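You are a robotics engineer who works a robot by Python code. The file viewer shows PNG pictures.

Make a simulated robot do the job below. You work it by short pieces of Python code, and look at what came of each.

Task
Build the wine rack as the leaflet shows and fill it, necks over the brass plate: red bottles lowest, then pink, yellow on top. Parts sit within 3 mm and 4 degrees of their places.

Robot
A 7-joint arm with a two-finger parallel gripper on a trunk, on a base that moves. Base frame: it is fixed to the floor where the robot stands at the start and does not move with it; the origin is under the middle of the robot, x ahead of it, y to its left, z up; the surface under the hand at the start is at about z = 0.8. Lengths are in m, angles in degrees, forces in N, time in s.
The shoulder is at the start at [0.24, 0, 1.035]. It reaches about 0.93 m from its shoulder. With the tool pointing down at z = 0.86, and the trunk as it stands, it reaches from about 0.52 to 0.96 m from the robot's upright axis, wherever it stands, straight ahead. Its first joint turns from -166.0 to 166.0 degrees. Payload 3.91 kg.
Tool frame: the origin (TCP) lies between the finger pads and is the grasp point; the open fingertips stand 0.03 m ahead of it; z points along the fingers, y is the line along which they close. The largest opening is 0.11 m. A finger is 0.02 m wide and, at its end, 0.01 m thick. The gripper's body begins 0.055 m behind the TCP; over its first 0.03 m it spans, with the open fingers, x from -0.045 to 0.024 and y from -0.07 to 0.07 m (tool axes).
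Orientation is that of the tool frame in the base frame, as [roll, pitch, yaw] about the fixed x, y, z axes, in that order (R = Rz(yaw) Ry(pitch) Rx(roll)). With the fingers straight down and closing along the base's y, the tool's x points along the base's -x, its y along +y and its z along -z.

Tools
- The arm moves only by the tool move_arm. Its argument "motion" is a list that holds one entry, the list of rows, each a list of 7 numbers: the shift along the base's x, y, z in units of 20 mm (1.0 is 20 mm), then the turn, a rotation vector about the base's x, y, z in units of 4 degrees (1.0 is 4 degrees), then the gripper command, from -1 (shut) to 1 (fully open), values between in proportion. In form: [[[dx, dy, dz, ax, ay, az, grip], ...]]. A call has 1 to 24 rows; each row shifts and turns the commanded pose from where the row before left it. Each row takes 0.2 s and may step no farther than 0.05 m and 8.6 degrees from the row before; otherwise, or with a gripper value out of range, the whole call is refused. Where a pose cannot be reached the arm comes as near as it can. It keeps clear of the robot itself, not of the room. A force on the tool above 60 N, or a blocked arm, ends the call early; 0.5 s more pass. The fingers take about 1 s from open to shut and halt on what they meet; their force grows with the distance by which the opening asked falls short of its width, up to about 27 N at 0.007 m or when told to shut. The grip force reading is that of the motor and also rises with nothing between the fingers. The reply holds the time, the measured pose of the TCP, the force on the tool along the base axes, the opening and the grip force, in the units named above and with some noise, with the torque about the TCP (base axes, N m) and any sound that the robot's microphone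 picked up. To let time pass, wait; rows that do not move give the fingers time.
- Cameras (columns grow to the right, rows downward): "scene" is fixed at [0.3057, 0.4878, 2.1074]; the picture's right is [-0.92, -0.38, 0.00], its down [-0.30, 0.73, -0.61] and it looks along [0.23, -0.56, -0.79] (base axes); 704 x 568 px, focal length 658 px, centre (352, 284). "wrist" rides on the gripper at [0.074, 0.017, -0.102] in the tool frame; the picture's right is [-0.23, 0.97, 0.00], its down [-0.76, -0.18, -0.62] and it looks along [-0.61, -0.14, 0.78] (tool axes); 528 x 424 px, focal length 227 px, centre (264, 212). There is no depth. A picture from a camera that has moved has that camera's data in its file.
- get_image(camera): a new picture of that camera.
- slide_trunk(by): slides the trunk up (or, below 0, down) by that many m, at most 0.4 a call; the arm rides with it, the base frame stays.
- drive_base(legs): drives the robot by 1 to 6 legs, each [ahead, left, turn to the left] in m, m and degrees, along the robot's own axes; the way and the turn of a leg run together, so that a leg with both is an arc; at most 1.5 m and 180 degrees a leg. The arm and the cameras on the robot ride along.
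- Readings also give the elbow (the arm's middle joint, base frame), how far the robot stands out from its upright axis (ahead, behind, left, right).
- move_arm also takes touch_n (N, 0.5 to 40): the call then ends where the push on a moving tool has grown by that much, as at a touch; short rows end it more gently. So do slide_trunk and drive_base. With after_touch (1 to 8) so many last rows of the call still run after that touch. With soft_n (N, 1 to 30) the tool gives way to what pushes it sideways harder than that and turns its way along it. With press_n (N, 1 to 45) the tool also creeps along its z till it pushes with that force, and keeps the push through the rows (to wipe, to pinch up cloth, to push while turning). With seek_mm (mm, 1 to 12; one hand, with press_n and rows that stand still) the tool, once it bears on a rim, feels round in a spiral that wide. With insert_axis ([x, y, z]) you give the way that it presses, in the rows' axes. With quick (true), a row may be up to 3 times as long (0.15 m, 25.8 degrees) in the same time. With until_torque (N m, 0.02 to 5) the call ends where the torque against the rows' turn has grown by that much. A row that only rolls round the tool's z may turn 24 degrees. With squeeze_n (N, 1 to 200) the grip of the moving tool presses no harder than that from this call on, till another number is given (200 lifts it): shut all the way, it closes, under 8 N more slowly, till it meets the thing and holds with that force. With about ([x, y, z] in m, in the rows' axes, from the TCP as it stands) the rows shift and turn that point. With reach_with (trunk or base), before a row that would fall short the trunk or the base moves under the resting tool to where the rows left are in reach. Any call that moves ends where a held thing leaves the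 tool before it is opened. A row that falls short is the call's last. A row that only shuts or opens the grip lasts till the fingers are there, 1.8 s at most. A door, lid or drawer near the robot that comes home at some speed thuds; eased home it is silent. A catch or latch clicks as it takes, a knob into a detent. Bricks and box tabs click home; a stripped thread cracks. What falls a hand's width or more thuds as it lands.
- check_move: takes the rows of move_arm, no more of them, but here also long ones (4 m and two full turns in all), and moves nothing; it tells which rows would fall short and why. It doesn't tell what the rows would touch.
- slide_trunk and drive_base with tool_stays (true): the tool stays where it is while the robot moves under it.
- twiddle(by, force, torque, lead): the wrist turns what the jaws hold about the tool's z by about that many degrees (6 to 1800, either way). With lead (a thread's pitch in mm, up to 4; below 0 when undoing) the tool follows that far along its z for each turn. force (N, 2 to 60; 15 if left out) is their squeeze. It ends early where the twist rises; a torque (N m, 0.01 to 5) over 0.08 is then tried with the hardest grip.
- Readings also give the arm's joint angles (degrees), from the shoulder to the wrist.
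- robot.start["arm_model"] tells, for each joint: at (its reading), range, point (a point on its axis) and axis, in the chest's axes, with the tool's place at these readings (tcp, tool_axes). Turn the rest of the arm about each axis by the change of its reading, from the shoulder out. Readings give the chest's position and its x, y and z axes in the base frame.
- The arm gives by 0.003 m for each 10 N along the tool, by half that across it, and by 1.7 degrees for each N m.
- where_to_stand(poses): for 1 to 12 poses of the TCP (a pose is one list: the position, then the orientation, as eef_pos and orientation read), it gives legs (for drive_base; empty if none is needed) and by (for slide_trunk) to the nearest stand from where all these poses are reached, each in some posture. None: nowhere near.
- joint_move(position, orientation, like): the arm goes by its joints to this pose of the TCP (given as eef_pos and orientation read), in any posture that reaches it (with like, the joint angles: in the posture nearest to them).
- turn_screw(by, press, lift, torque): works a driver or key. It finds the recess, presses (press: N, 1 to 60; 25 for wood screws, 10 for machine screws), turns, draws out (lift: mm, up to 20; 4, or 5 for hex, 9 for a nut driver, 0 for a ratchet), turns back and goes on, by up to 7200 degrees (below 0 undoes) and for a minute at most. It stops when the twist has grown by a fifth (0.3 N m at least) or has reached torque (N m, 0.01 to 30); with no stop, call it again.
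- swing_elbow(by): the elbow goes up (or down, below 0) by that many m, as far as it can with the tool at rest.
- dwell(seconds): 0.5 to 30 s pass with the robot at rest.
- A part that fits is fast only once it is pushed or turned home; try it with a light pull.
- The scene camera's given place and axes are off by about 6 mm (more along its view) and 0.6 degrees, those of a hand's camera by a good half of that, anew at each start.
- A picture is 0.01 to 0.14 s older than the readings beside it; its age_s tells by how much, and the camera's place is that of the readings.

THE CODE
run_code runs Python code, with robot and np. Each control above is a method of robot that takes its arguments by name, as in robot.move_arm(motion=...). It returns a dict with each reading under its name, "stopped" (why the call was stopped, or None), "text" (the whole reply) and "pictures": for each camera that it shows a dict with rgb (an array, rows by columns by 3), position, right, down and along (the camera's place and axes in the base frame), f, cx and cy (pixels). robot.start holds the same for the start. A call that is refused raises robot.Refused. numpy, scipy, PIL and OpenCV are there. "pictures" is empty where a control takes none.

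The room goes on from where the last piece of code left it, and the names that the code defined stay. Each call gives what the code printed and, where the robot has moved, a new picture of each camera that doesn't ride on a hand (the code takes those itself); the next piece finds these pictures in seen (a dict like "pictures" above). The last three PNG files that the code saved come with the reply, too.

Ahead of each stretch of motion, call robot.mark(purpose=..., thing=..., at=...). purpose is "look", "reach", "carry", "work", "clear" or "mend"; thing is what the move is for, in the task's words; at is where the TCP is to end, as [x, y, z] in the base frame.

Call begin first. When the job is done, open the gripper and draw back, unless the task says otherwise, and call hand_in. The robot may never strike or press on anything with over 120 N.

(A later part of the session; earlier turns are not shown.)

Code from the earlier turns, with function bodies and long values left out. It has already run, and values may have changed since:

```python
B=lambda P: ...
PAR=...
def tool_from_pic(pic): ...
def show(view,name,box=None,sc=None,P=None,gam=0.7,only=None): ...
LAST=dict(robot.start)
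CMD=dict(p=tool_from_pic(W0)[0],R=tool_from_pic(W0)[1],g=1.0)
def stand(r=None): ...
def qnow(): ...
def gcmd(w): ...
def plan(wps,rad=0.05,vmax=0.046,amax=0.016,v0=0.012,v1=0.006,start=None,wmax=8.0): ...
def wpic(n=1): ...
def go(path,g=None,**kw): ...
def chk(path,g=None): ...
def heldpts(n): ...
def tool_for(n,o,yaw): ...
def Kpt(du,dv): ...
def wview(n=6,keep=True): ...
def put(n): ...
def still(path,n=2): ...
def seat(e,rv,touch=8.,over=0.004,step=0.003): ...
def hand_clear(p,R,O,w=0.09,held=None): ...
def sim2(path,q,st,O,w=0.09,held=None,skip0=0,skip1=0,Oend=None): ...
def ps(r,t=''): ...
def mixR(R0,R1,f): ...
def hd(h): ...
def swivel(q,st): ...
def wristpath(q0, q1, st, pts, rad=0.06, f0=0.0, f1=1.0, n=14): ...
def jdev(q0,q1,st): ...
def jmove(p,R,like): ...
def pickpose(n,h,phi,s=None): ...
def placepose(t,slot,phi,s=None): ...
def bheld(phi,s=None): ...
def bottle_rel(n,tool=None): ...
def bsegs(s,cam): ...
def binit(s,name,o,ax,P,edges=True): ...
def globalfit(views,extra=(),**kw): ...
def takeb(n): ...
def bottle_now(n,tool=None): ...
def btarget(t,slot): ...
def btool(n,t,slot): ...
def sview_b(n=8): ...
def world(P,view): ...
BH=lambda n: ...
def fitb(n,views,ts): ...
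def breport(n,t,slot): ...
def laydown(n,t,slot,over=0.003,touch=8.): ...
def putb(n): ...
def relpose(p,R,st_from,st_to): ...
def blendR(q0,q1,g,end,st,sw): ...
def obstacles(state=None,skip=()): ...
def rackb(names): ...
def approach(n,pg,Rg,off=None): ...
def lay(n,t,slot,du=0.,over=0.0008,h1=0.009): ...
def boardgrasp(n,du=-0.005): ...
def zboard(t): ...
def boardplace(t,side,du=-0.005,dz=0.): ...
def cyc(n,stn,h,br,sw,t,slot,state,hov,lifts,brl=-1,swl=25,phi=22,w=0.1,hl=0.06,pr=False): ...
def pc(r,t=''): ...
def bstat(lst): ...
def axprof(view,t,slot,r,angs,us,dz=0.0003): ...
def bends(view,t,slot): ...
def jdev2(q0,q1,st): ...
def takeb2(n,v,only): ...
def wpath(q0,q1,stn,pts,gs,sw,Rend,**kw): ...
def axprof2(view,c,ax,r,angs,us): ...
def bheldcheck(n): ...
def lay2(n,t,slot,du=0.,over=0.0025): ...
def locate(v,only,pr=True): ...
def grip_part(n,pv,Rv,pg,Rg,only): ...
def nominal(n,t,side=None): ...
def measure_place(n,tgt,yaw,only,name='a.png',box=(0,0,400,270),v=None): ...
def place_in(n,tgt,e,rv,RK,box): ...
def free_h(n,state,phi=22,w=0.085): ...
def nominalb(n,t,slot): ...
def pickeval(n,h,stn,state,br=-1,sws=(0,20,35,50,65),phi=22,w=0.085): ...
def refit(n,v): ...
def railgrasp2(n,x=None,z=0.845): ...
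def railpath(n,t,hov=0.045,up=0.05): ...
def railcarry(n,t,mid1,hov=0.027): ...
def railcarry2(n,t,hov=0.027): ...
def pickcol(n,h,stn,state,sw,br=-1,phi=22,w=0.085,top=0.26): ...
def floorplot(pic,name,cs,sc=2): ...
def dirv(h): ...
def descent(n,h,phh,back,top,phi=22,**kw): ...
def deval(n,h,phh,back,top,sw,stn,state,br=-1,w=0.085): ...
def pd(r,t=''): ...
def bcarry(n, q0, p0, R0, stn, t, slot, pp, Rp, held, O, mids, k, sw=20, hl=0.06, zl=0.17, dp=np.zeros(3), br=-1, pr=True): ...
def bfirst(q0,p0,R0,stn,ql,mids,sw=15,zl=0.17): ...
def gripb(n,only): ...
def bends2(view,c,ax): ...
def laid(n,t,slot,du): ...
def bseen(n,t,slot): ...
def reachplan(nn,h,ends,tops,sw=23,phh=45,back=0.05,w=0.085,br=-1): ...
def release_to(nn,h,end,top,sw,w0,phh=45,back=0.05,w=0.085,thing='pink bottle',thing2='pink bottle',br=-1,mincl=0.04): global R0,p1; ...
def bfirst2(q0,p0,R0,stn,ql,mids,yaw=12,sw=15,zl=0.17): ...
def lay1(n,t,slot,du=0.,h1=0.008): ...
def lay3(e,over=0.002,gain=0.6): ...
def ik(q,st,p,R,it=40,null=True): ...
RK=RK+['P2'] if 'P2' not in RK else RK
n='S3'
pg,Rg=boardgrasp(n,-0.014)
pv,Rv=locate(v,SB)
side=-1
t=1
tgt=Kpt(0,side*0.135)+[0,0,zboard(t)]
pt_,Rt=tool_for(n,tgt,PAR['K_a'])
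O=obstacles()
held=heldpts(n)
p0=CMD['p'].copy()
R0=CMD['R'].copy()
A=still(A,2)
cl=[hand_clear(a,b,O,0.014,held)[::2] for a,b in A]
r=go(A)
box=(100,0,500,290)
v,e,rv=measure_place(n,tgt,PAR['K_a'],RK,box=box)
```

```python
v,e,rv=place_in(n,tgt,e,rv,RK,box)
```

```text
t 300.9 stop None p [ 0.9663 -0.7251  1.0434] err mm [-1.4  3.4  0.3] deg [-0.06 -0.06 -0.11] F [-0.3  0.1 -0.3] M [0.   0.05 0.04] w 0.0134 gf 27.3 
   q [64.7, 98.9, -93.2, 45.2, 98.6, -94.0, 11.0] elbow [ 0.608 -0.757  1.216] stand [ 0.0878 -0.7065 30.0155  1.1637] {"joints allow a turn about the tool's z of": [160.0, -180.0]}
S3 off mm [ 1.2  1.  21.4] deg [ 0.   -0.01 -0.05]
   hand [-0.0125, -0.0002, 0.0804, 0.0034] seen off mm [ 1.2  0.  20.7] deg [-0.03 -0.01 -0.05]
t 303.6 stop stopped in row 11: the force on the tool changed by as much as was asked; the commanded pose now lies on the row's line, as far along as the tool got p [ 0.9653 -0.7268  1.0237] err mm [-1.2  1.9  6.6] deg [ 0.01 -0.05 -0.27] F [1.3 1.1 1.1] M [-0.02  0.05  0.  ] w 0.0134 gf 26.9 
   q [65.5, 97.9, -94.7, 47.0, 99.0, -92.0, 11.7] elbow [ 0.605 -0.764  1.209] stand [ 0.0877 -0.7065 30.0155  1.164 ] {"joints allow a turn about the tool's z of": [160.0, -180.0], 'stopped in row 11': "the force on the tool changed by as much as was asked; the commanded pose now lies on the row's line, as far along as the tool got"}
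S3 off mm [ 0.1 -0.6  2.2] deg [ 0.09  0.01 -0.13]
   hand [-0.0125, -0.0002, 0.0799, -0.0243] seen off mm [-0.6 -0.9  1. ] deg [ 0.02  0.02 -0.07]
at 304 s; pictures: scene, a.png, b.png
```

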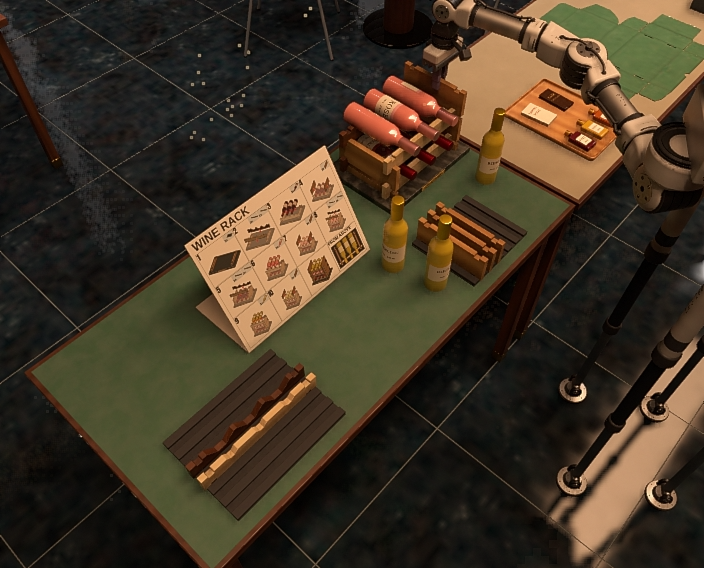

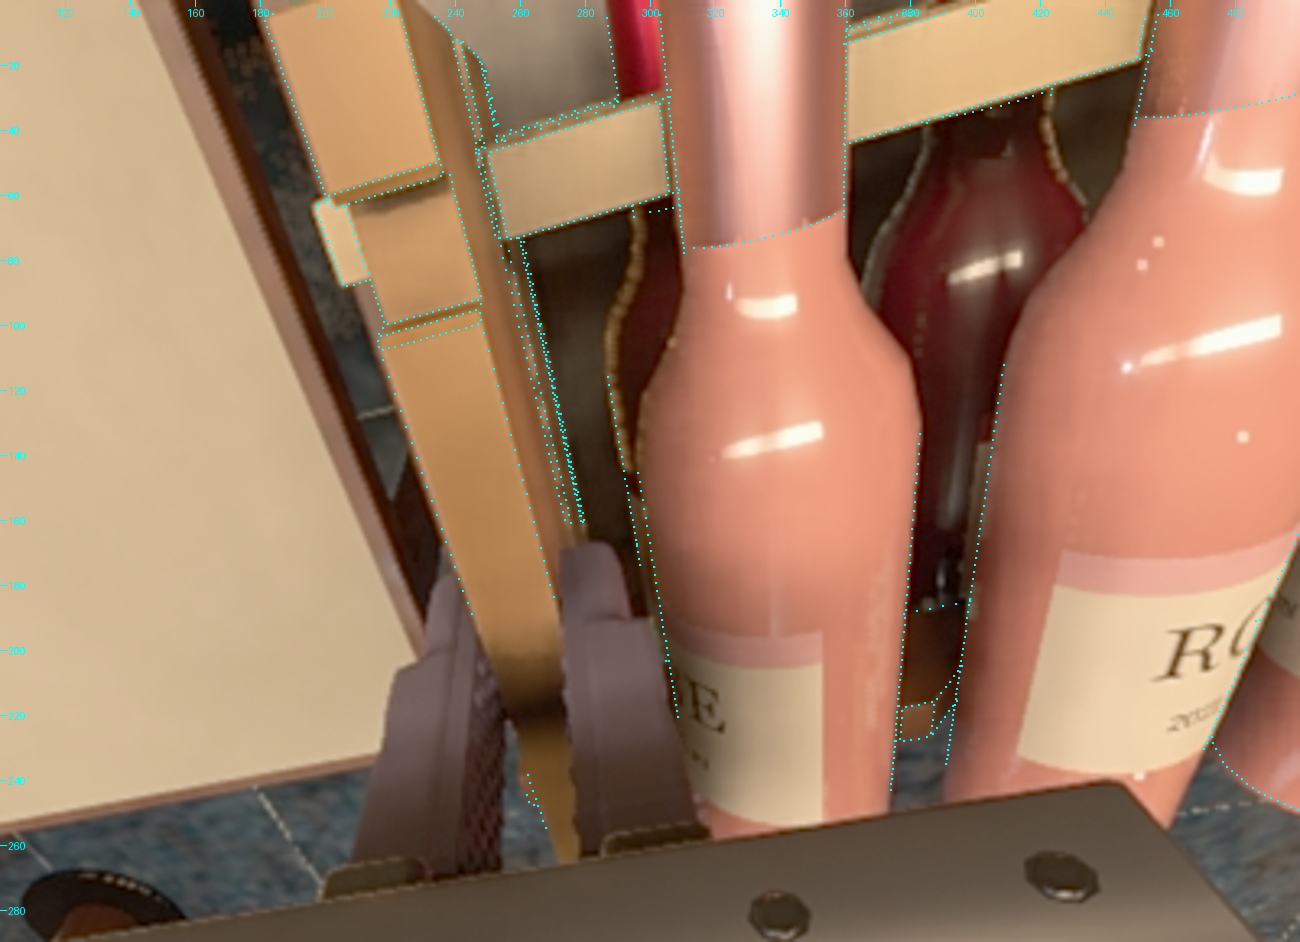

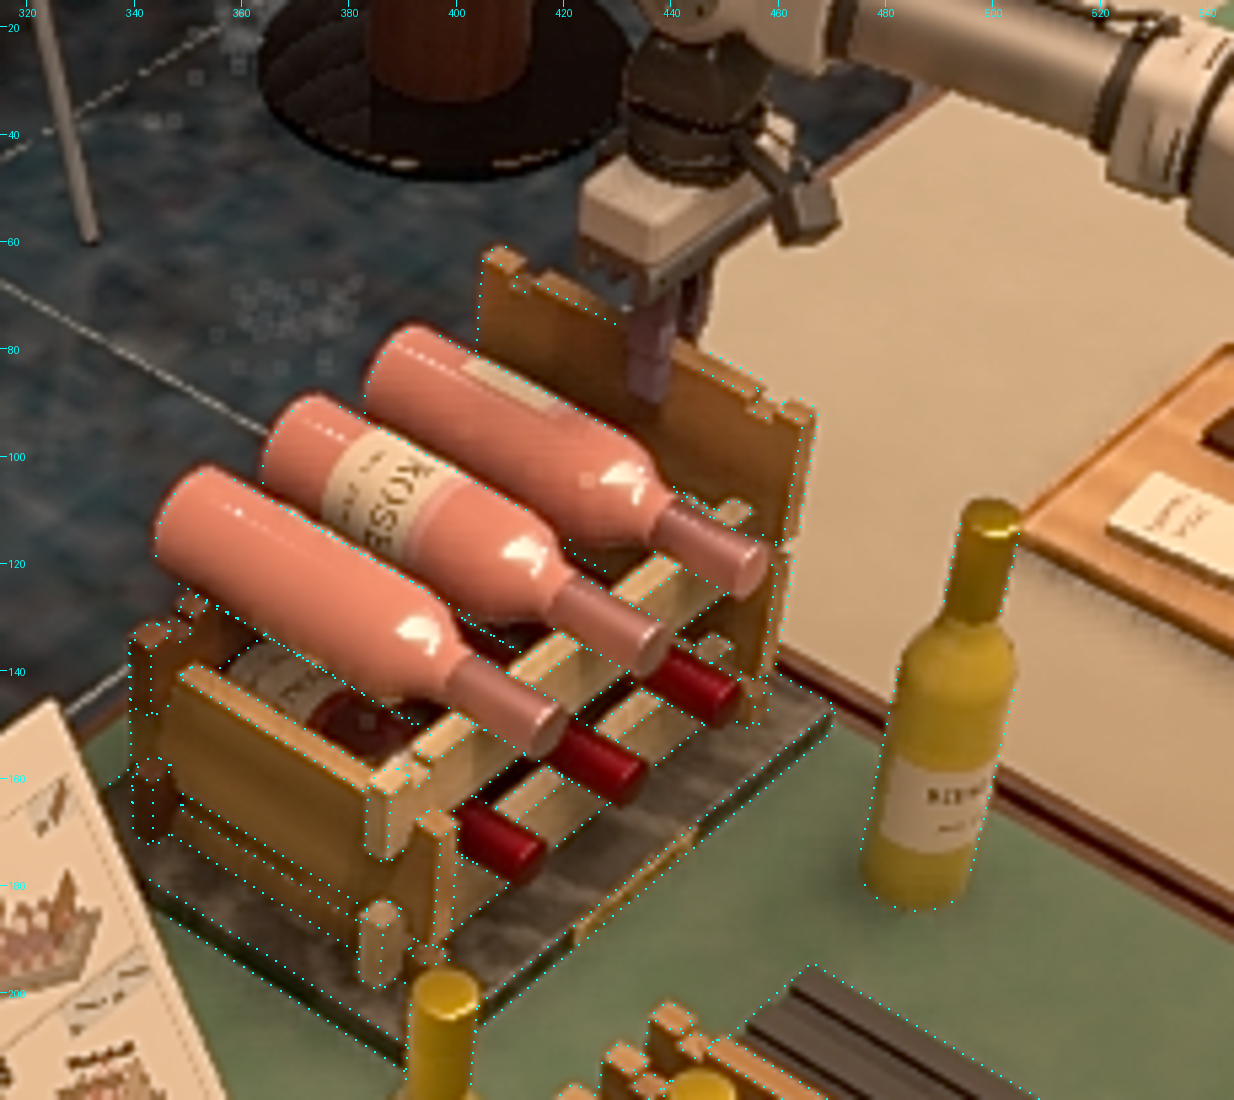

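```python
put(n);nominal(n,t,side);RK=RK+[n]
p1=CMD['p'].copy();R0=CMD['R'].copy();O=obstacles()
n='S2';pg,Rg=boardgrasp(n,-0.014)
way=plan([(p1+[0,0,0.075],R0),(np.array([0.85,-0.60,1.10]),Rg),(pg+[0,0,0.14],Rg),(pg+[0,0,0.04],Rg)],rad=[0.03,0.08,0.05],v0=0.008,v1=0.005)
way=still(way,2)
r=sim2(way,qnow(),stand(),O,0.026,skip0=2);ps(r,len(way));cl=[hand_clear(a,b,O,0.026)[::2] for a,b in way];print(cl)
assert min(c[0] for c in cl[2:-4])>0.025
robot.mark(purpose='clear',thing='side board',at=B(p1+[0,0,0.06]).tolist())
r=go([(p1,R0)],gcmd(0.026));assert LAST['gripper_width']>0.023
robot.mark(purpose='reach',thing='side board',at=B(pg).tolist())
r=go(way)
v=wview(8);SB=['S0','S1','S2'];pv,Rv=locate(v,SB);show(v,'a.png',gam=0.7);print((CMD['p']-pv)*1e3)
s=sview_b(12);show(s,'b.png',(315,15,545,220),gam=0.7)
```

```text
18 {'q': [75.0, 101.0, -101.0, 131.0, 91.0, -74.0, 85.0], 'worst': (0.02, 'fing', 'S2', 15), 'self': (0.055, 'upper', 'self', 8), 'err': np.float64(0.0), 'dq': 14, 'n': 18, 'lim': 16}
[(0.004, 'S3'), (0.021, 'S3'), (0.055, 'S3'), (0.059, 'S3'), (0.077, 'S3'), (0.093, 'P2'), (0.09, 'P2'), (0.098, 'P2'), (0.117, 'Y3'), (0.126, 'Y3'), (0.111, 'Y1'), (0.082, 'Y1'), (0.071, 'Y1'), (0.045, 'S2'), (0.028, 'S2'), (0.02, 'S2'), (0.02, 'S2'), (0.02, 'S2')]
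t 304.3 stop None p [ 0.9652 -0.7269  1.0235] err mm [-1.3  1.9  0.9] deg [ 0.01 -0.03 -0.27] F [ 0.1  0.3 -0.8] M [0.01 0.01 0.  ] w 0.0264 gf 0.1 
   q [65.5, 97.9, -94.7, 47.0, 99.0, -92.0, 11.7] elbow [ 0.605 -0.764  1.209] stand [ 0.0876 -0.7065 30.0155  1.164 ] {'mean force': [0.46, -0.01, 0.2], "joints allow a turn about the tool's z of": [160.0, -180.0]}
t 308.0 stop None p [ 0.6351 -0.4683  0.9263] err mm [-2.7  0.4  0.3] deg [-0.05  0.18  0.01] F [0.6 0.7 0.6] M [0.01 0.   0.04] w 0.0264 gf 0.2 
   q [75.0, 101.2, -101.3, 131.1, 91.2, -74.2, 85.3] elbow [ 0.571 -0.809  1.231] stand [ 0.0869 -0.7056 30.0155  1.1669] {'mean force': [-0.01, 0.29, -0.33], "joints allow a turn about the tool's z of": [90.0, -250.0]}
view off [0.87, 0.06, 0.95, -0.0, -0.0, -0.01]
[ 1.8181 -0.4226 -1.2364]
at 308 s; pictures: scene, a.png, b.png
```

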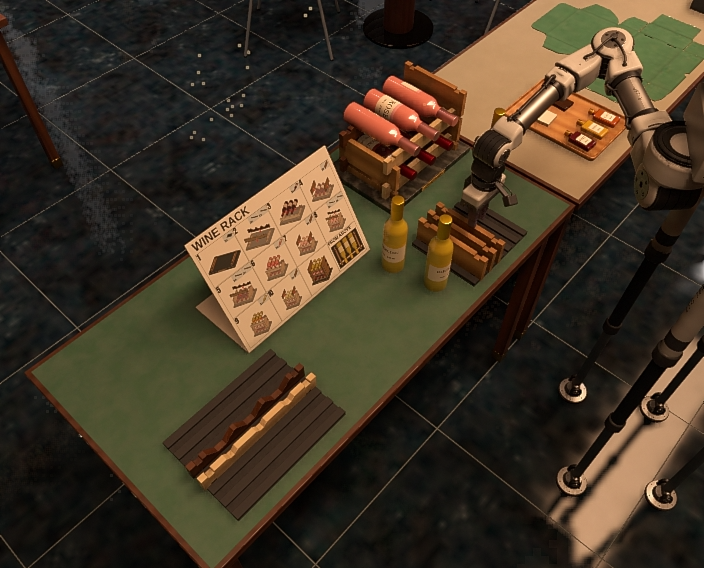

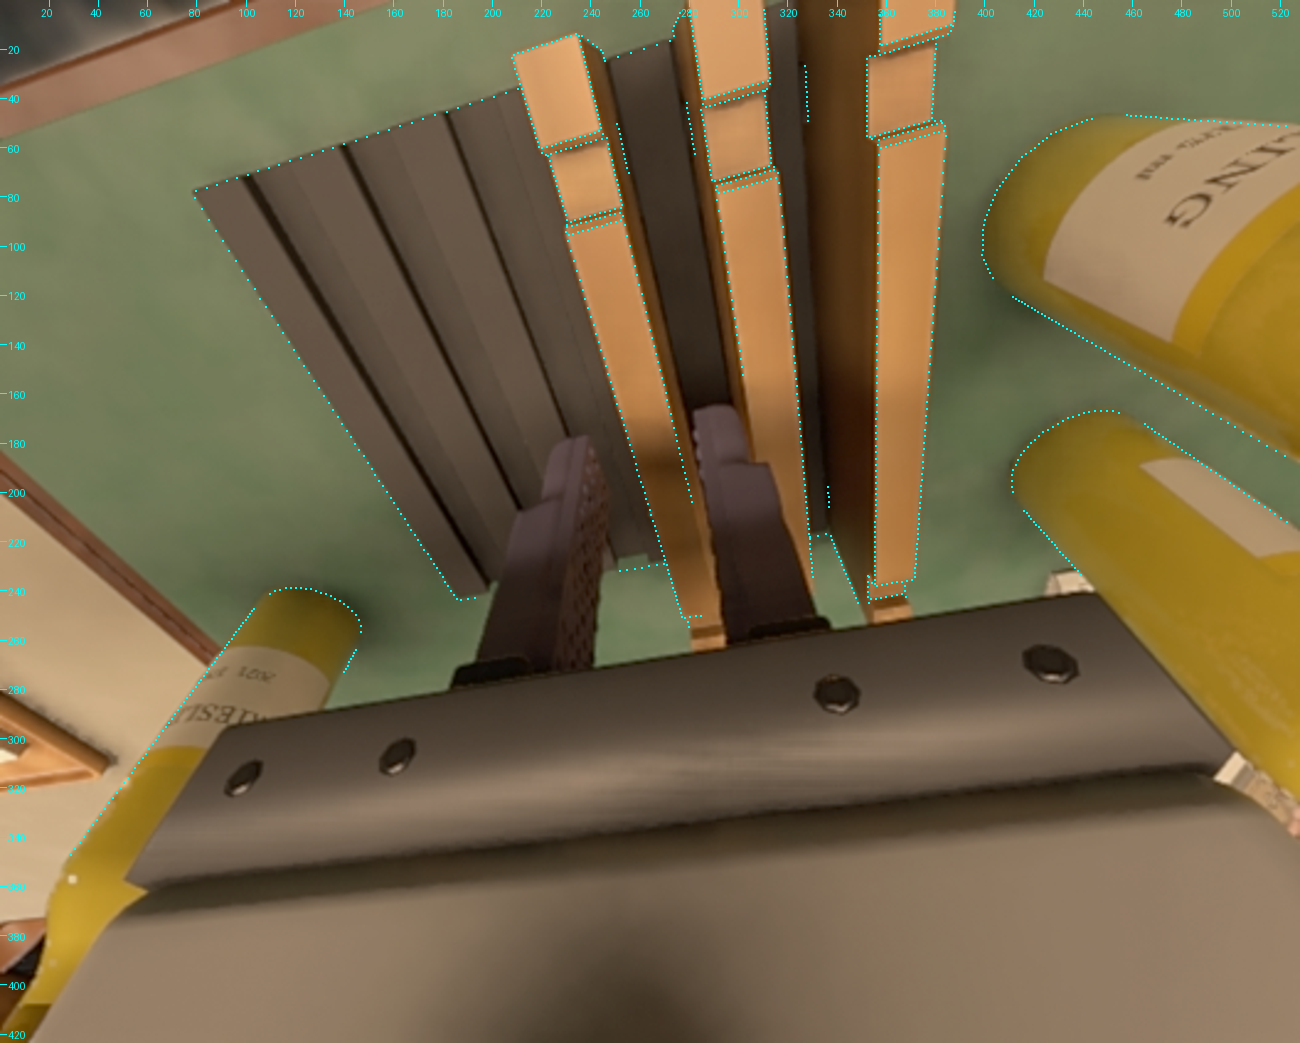

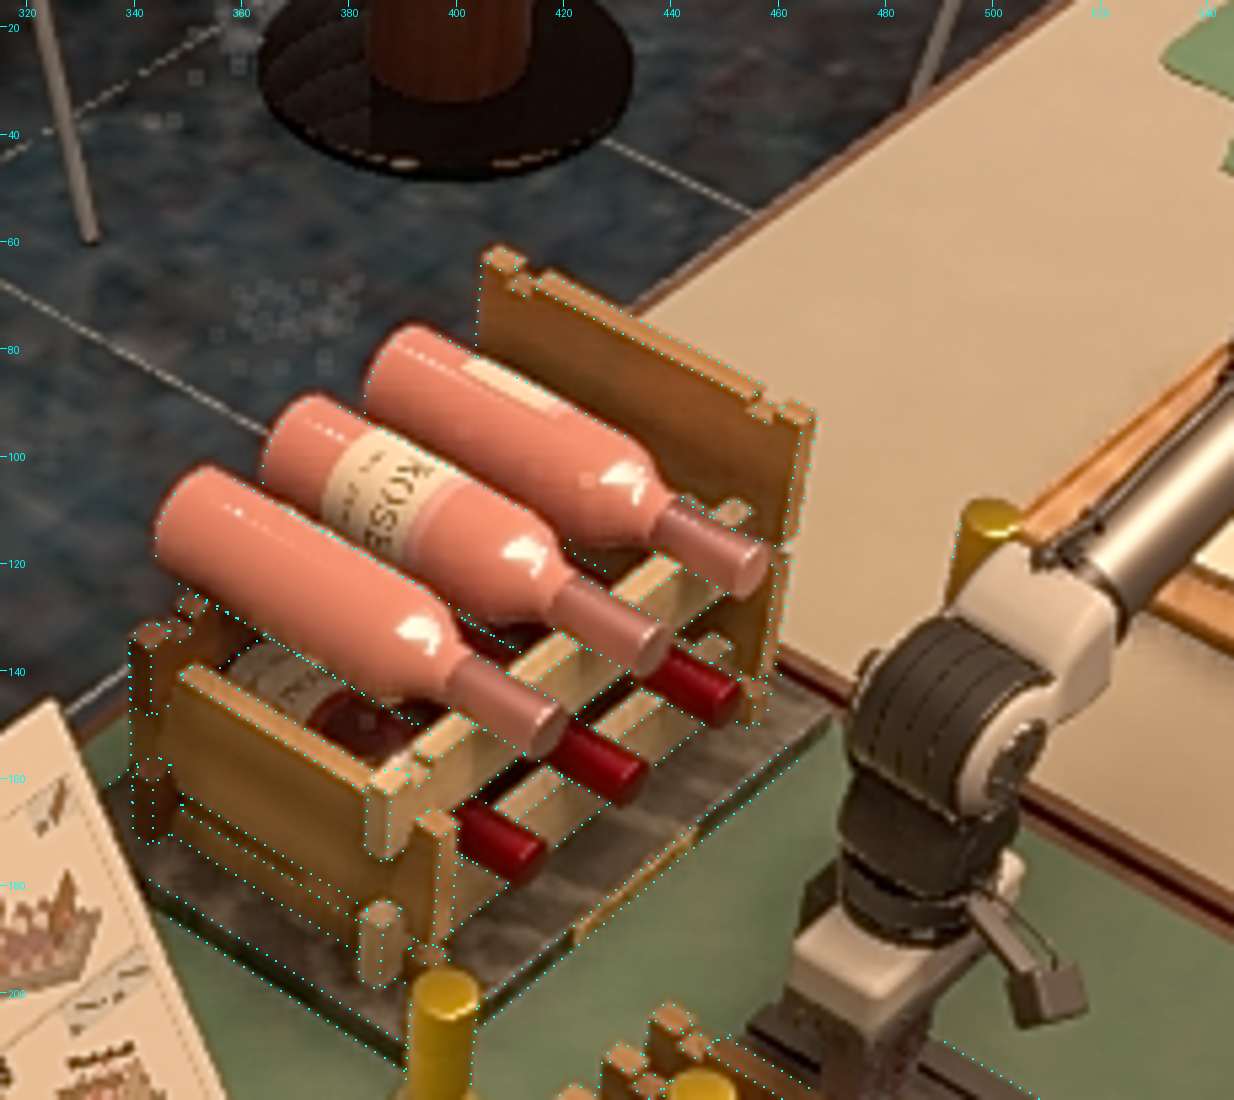

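```python
v=grip_part(n,pv,Rv,pg,Rg,['S0','S1']);show(v,'a.png',(100,0,460,290),gam=0.7)
side=1;t=1
tgt=Kpt(0,side*0.135)+[0,0,zboard(t)];pt_,Rt=tool_for(n,tgt,PAR['K_a']);O=obstacles();held=heldpts(n)
p0=CMD['p'].copy();R0=CMD['R'].copy()
A=plan([(p0+[0,0,0.13],R0),(np.array([0.76,pt_[1]-0.002,1.085]),Rt),(pt_+[0,0,0.065],Rt),(pt_+[0,0,0.025],Rt)],rad=[0.06,0.07,0.03],v0=0.005,v1=0.003,amax=0.013,vmax=0.045)
A=still(A,2)
r=sim2(A,qnow(),stand(),O,0.014,held,skip0=4,skip1=4);ps(r,len(A));cl=[hand_clear(a,b,O,0.014,held)[::2] for a,b in A];print(cl)
```

```text
t 309.1 stop None p [ 0.6381 -0.4676  0.8844] err mm [-1.5  1.5 -0.4] deg [-0.11  0.29  0.08] F [ 1.  -0.1  0.7] M [ 0.02 -0.   -0.01] w 0.0264 gf 0.1 
   q [73.2, 98.7, -107.0, 129.6, 85.9, -71.4, 86.2] elbow [ 0.579 -0.805  1.208] stand [ 0.0889 -0.7045 30.0155  1.1652] {"joints allow a turn about the tool's z of": [80.0, -250.0]}
off grasp [ 0.3  1.1 -1.6]
t 309.9 stop None p [ 0.6381 -0.4679  0.8845] err mm [-1.6  1.1 -0.3] deg [-0.1   0.28  0.07] F [ 0.7 -0.9 -0.3] M [-0.02 -0.06  0.  ] w 0.0133 gf 26.7 
   q [73.2, 98.6, -107.0, 129.6, 85.9, -71.4, 86.2] elbow [ 0.581 -0.807  1.208] stand [ 0.0889 -0.7046 30.0155  1.1654] {'mean force': [-0.22, 0.29, 0.08], "joints allow a turn about the tool's z of": [80.0, -250.0]}
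in hand [-0.0139 -0.0007  0.0785]
   hand [-0.0135, 0.0, 0.0796, -0.0202] view [0.2, 0.6, 0.8]
18 {'q': [43.0, 101.0, -97.0, 48.0, 103.0, -92.0, 35.0], 'worst': (0.024, 'held', 'P3', 13), 'self': (0.061, 'upper', 'self', 4), 'err': np.float64(0.0), 'dq': 11, 'n': 18, 'lim': 15}
[(0.011, 'table'), (0.016, 'S1'), (0.021, 'S1'), (0.035, 'S1'), (0.065, 'S1'), (0.05, 'P3'), (0.037, 'P3'), (0.041, 'L1'), (0.035, 'P3'), (0.036, 'P3'), (0.036, 'P3'), (0.037, 'P3'), (0.033, 'P3'), (0.024, 'P3'), (0.013, 'D1'), (0.008, 'L1'), (0.008, 'L1'), (0.008, 'L1')]
at 310 s; pictures: scene, a.png
```

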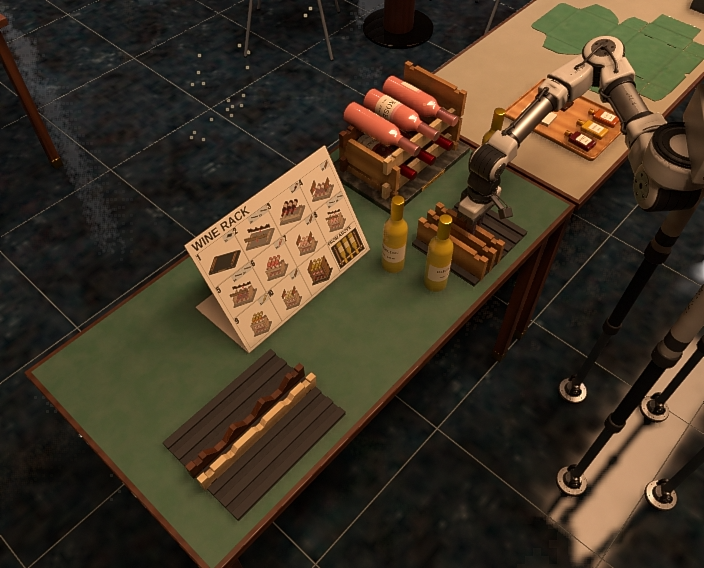

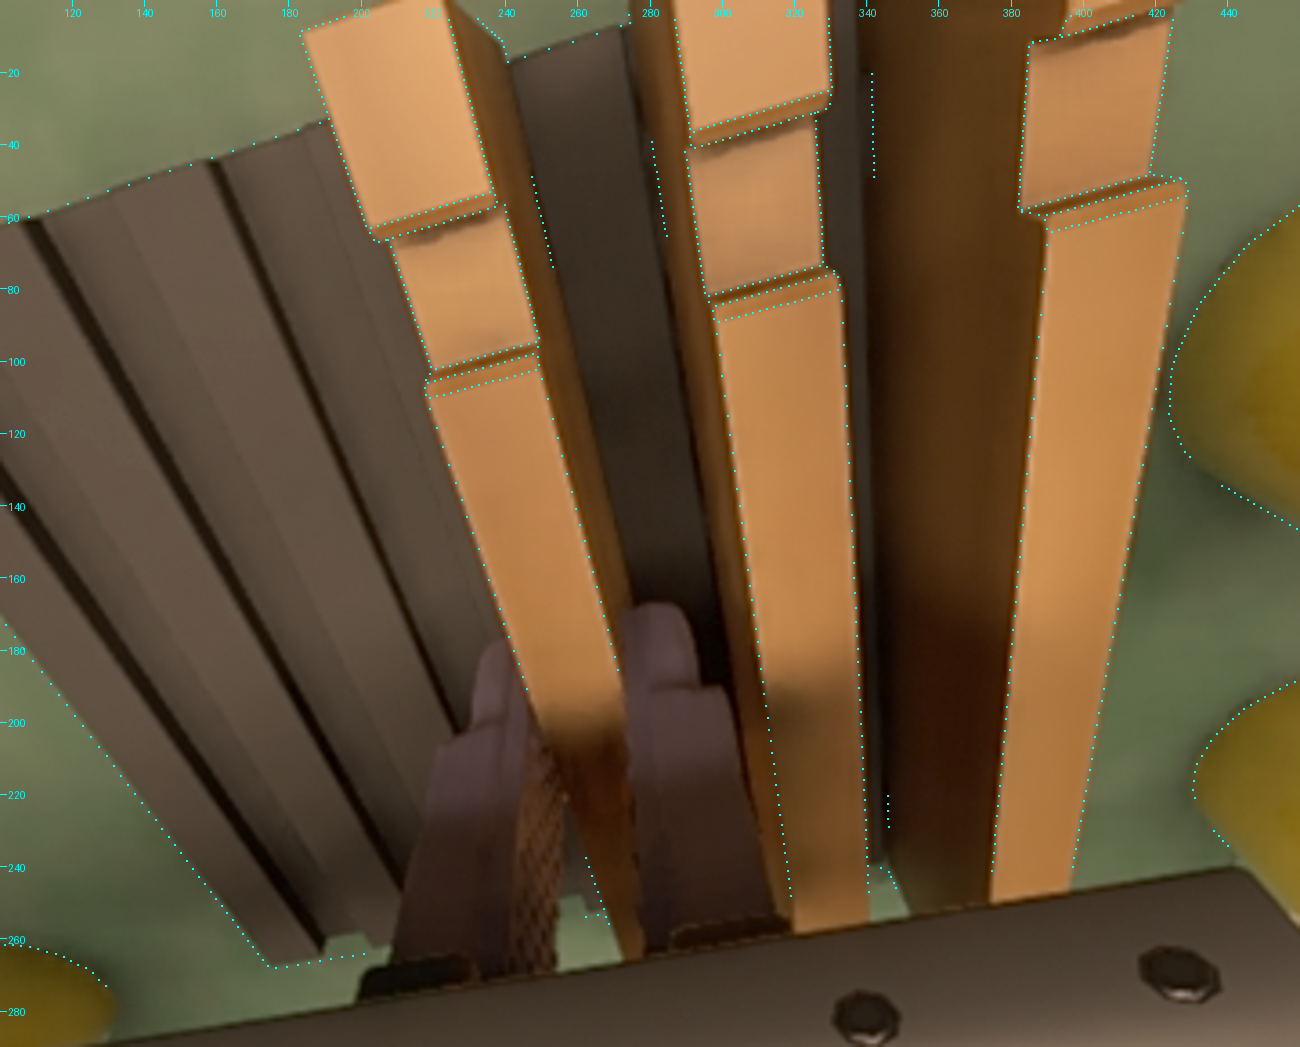

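```python
robot.mark(purpose='carry',thing='side board',at=B(pt_).tolist())
r=go(A);assert r['stopped'] is None
box=(0,0,400,290)
v,e,rv=measure_place(n,tgt,PAR['K_a'],RK,box=box)
```

```text
t 313.7 stop None p [ 0.9642 -0.4525  1.0453] err mm [-1.2  3.9 -0.8] deg [ 0.03  0.24 -0.12] F [ 0.1 -0.2 -1.3] M [ 0.03  0.02 -0.01] w 0.0132 gf 26.0 
   q [42.6, 99.7, -94.4, 47.3, 100.2, -93.4, 35.0] elbow [ 0.649 -0.626  1.224] stand [ 0.0882 -0.7052 30.0155  1.1651] {'mean force': [0.23, -0.09, -1.33], "joints allow a turn about the tool's z of": [140.0, -200.0]}
S2 off mm [-1.5  3.8 24. ] deg [ 0.03  0.24 -0.09]
   hand [-0.0136, -0.0001, 0.0797, -0.0467] seen off mm [-1.8  4.1 22.7] deg [ 0.03  0.25 -0.02]
at 314 s; pictures: scene, a.png
```

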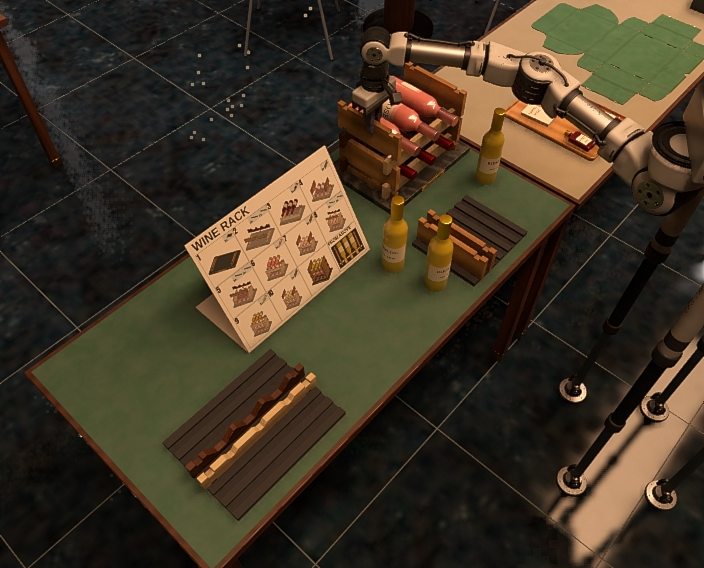

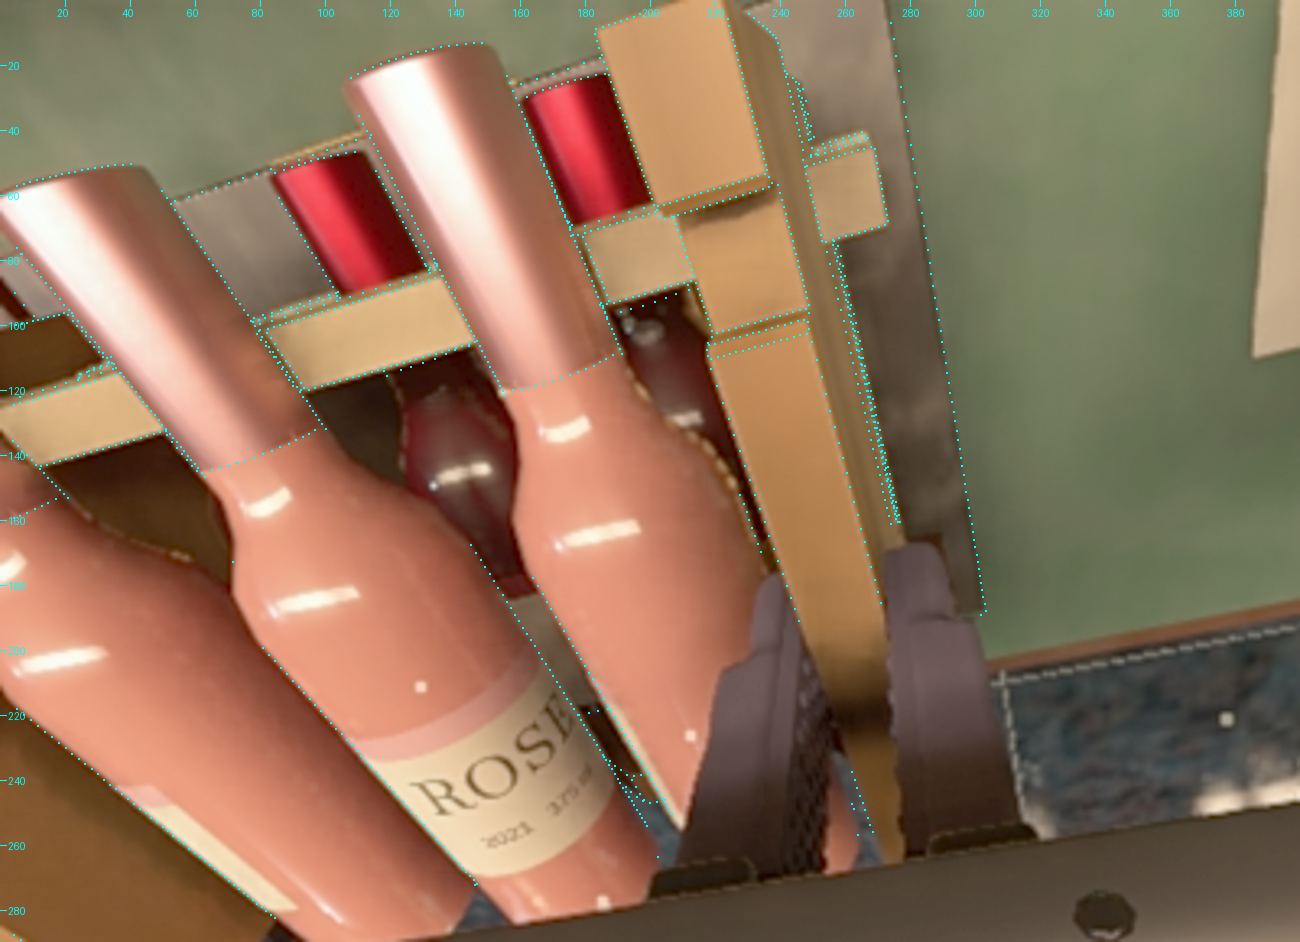

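```python
v,e,rv=place_in(n,tgt,e,rv,RK,box)
```

```text
t 314.4 stop None p [ 0.9662 -0.4575  1.0421] err mm [-1.   2.9 -0.7] deg [-0.3   0.19 -0.18] F [-0.3  0.2 -1.6] M [ 0.   -0.01  0.  ] w 0.0132 gf 27.1 
   q [43.0, 100.1, -96.2, 47.4, 101.2, -92.3, 34.6] elbow [ 0.648 -0.627  1.229] stand [ 0.0878 -0.7055 30.0155  1.1675] {"joints allow a turn about the tool's z of": [140.0, -200.0]}
S2 off mm [ 1.  -1.8 20.8] deg [-0.33 -0.06 -0.07]
   hand [-0.0136, -0.0001, 0.0798, -0.0647] seen off mm [ 0.6 -2.  19.7] deg [-0.34 -0.06 -0.03]
at 314 s; pictures: scene, a.png, b.png
```

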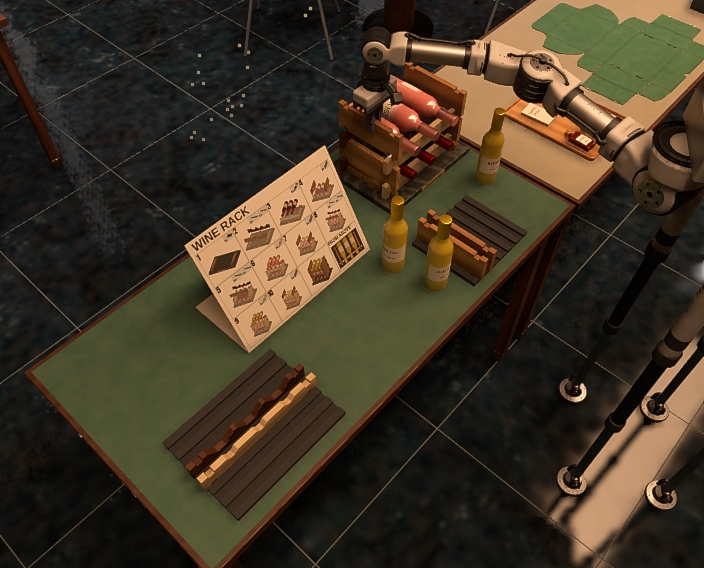

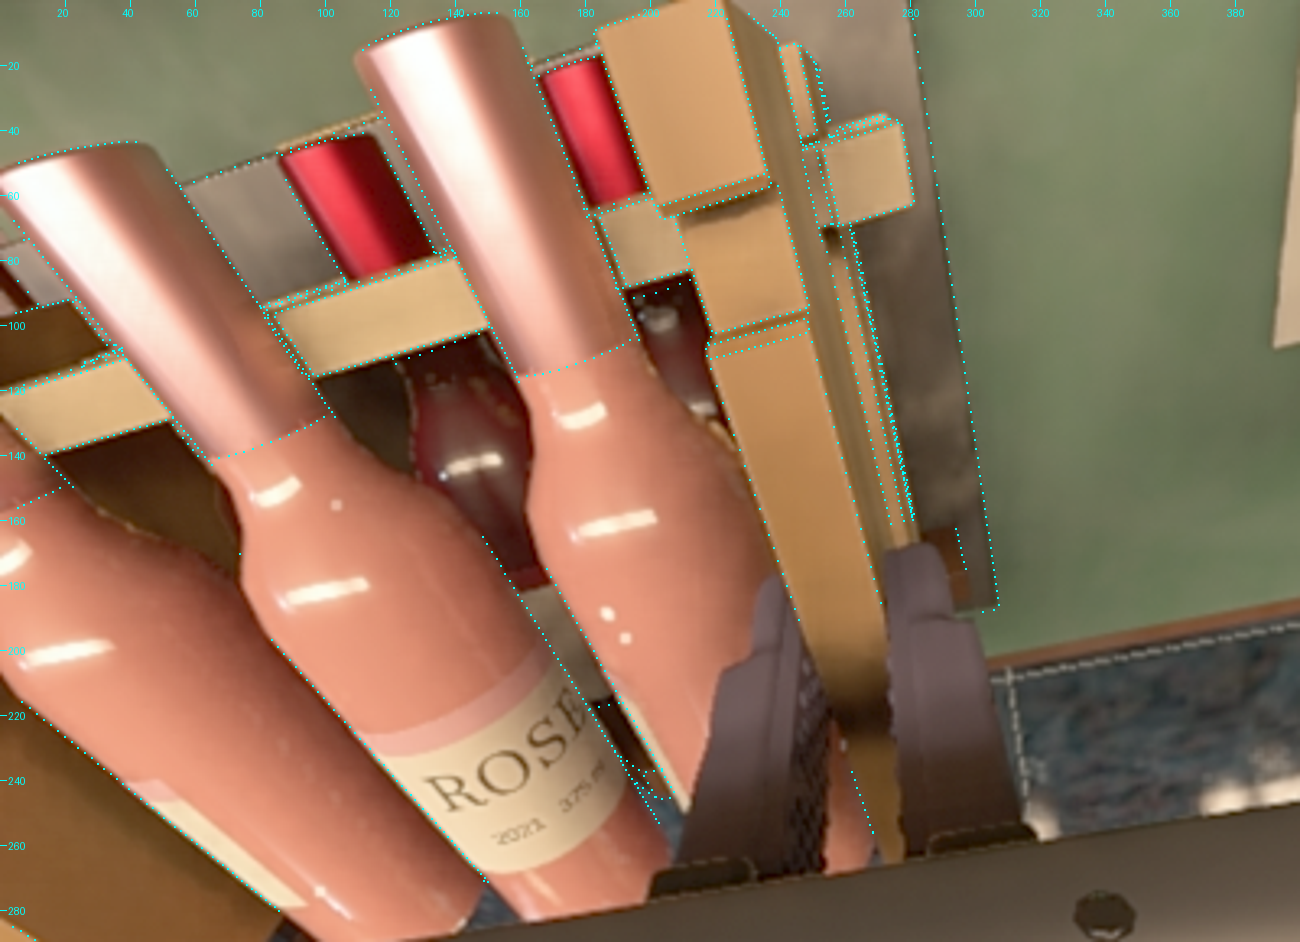

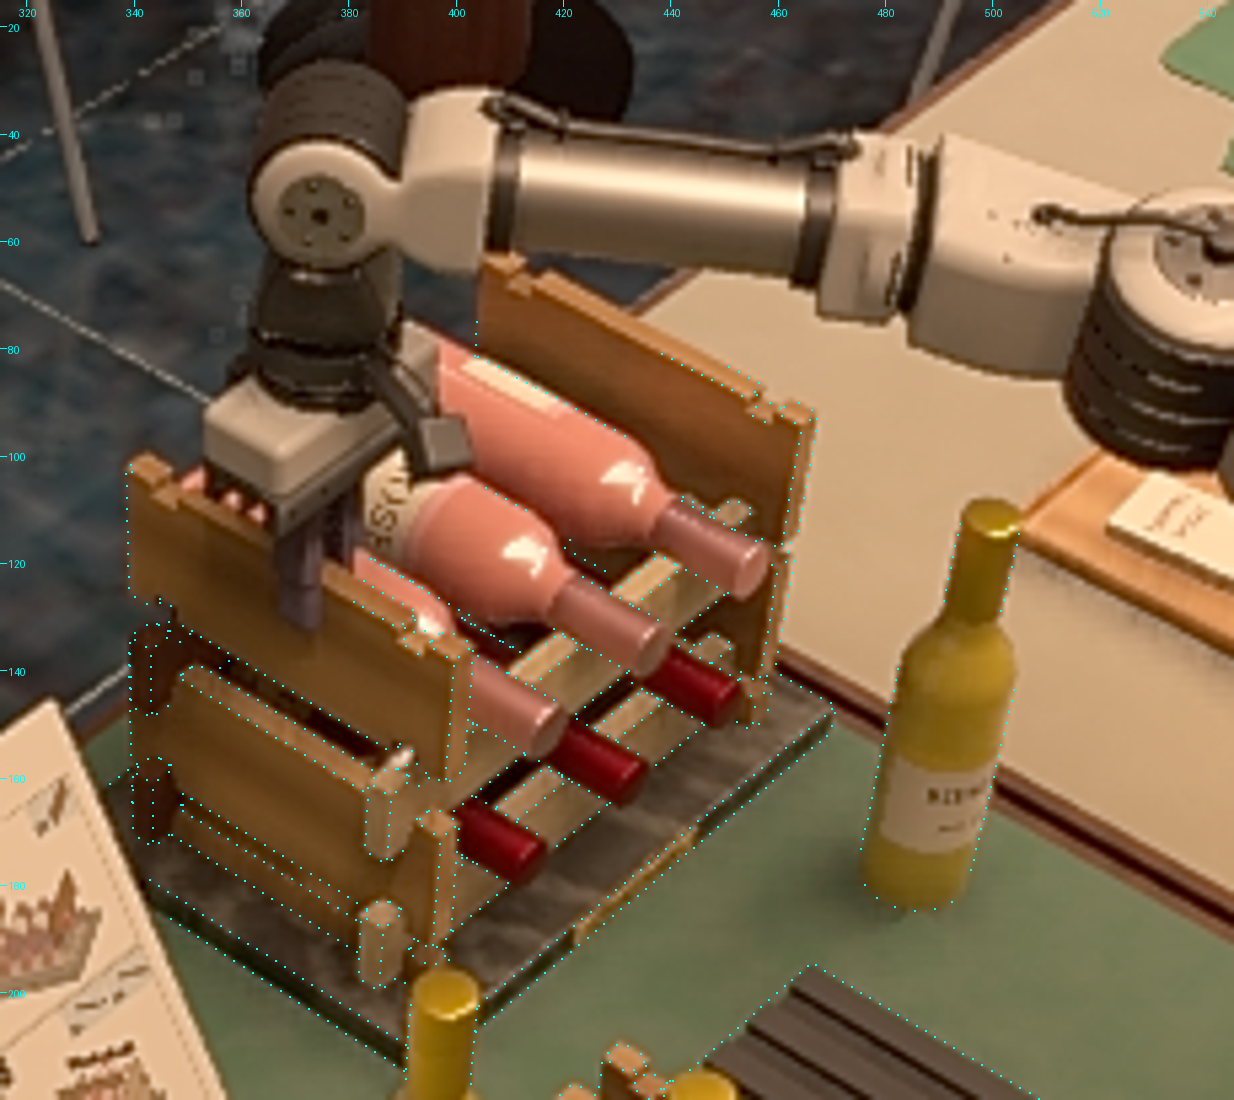

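```python
e2=e.copy();e2[1]=-0.0013;e2[0]*=0.7
r=seat(e2,rv);v,e,rv=measure_place(n,tgt,PAR['K_a'],RK,box=box)
s=sview_b(8);show(s,'b.png',(315,15,545,220),gam=0.7)
```

```text
t 316.6 stop None p [ 0.9665 -0.4578  1.0231] err mm [-0.2  1.3  3.4] deg [ 0.27  0.18 -0.09] F [2.6 0.8 4.1] M [0.1  0.16 0.04] w 0.0132 gf 27.2 
   q [43.8, 98.2, -95.7, 48.7, 100.4, -90.7, 34.9] elbow [ 0.65  -0.637  1.216] stand [ 0.0876 -0.7054 30.0155  1.1676] {"joints allow a turn about the tool's z of": [140.0, -200.0]}
S2 off mm [ 1.2 -0.8  1.8] deg [ 0.58 -0.01  0.07]
   hand [-0.0136, -0.0001, 0.0798, -0.0746] seen off mm [-0.  -0.7  0.1] deg [0.59 0.02 0.06]
at 317 s; pictures: scene, a.png, b.png
```

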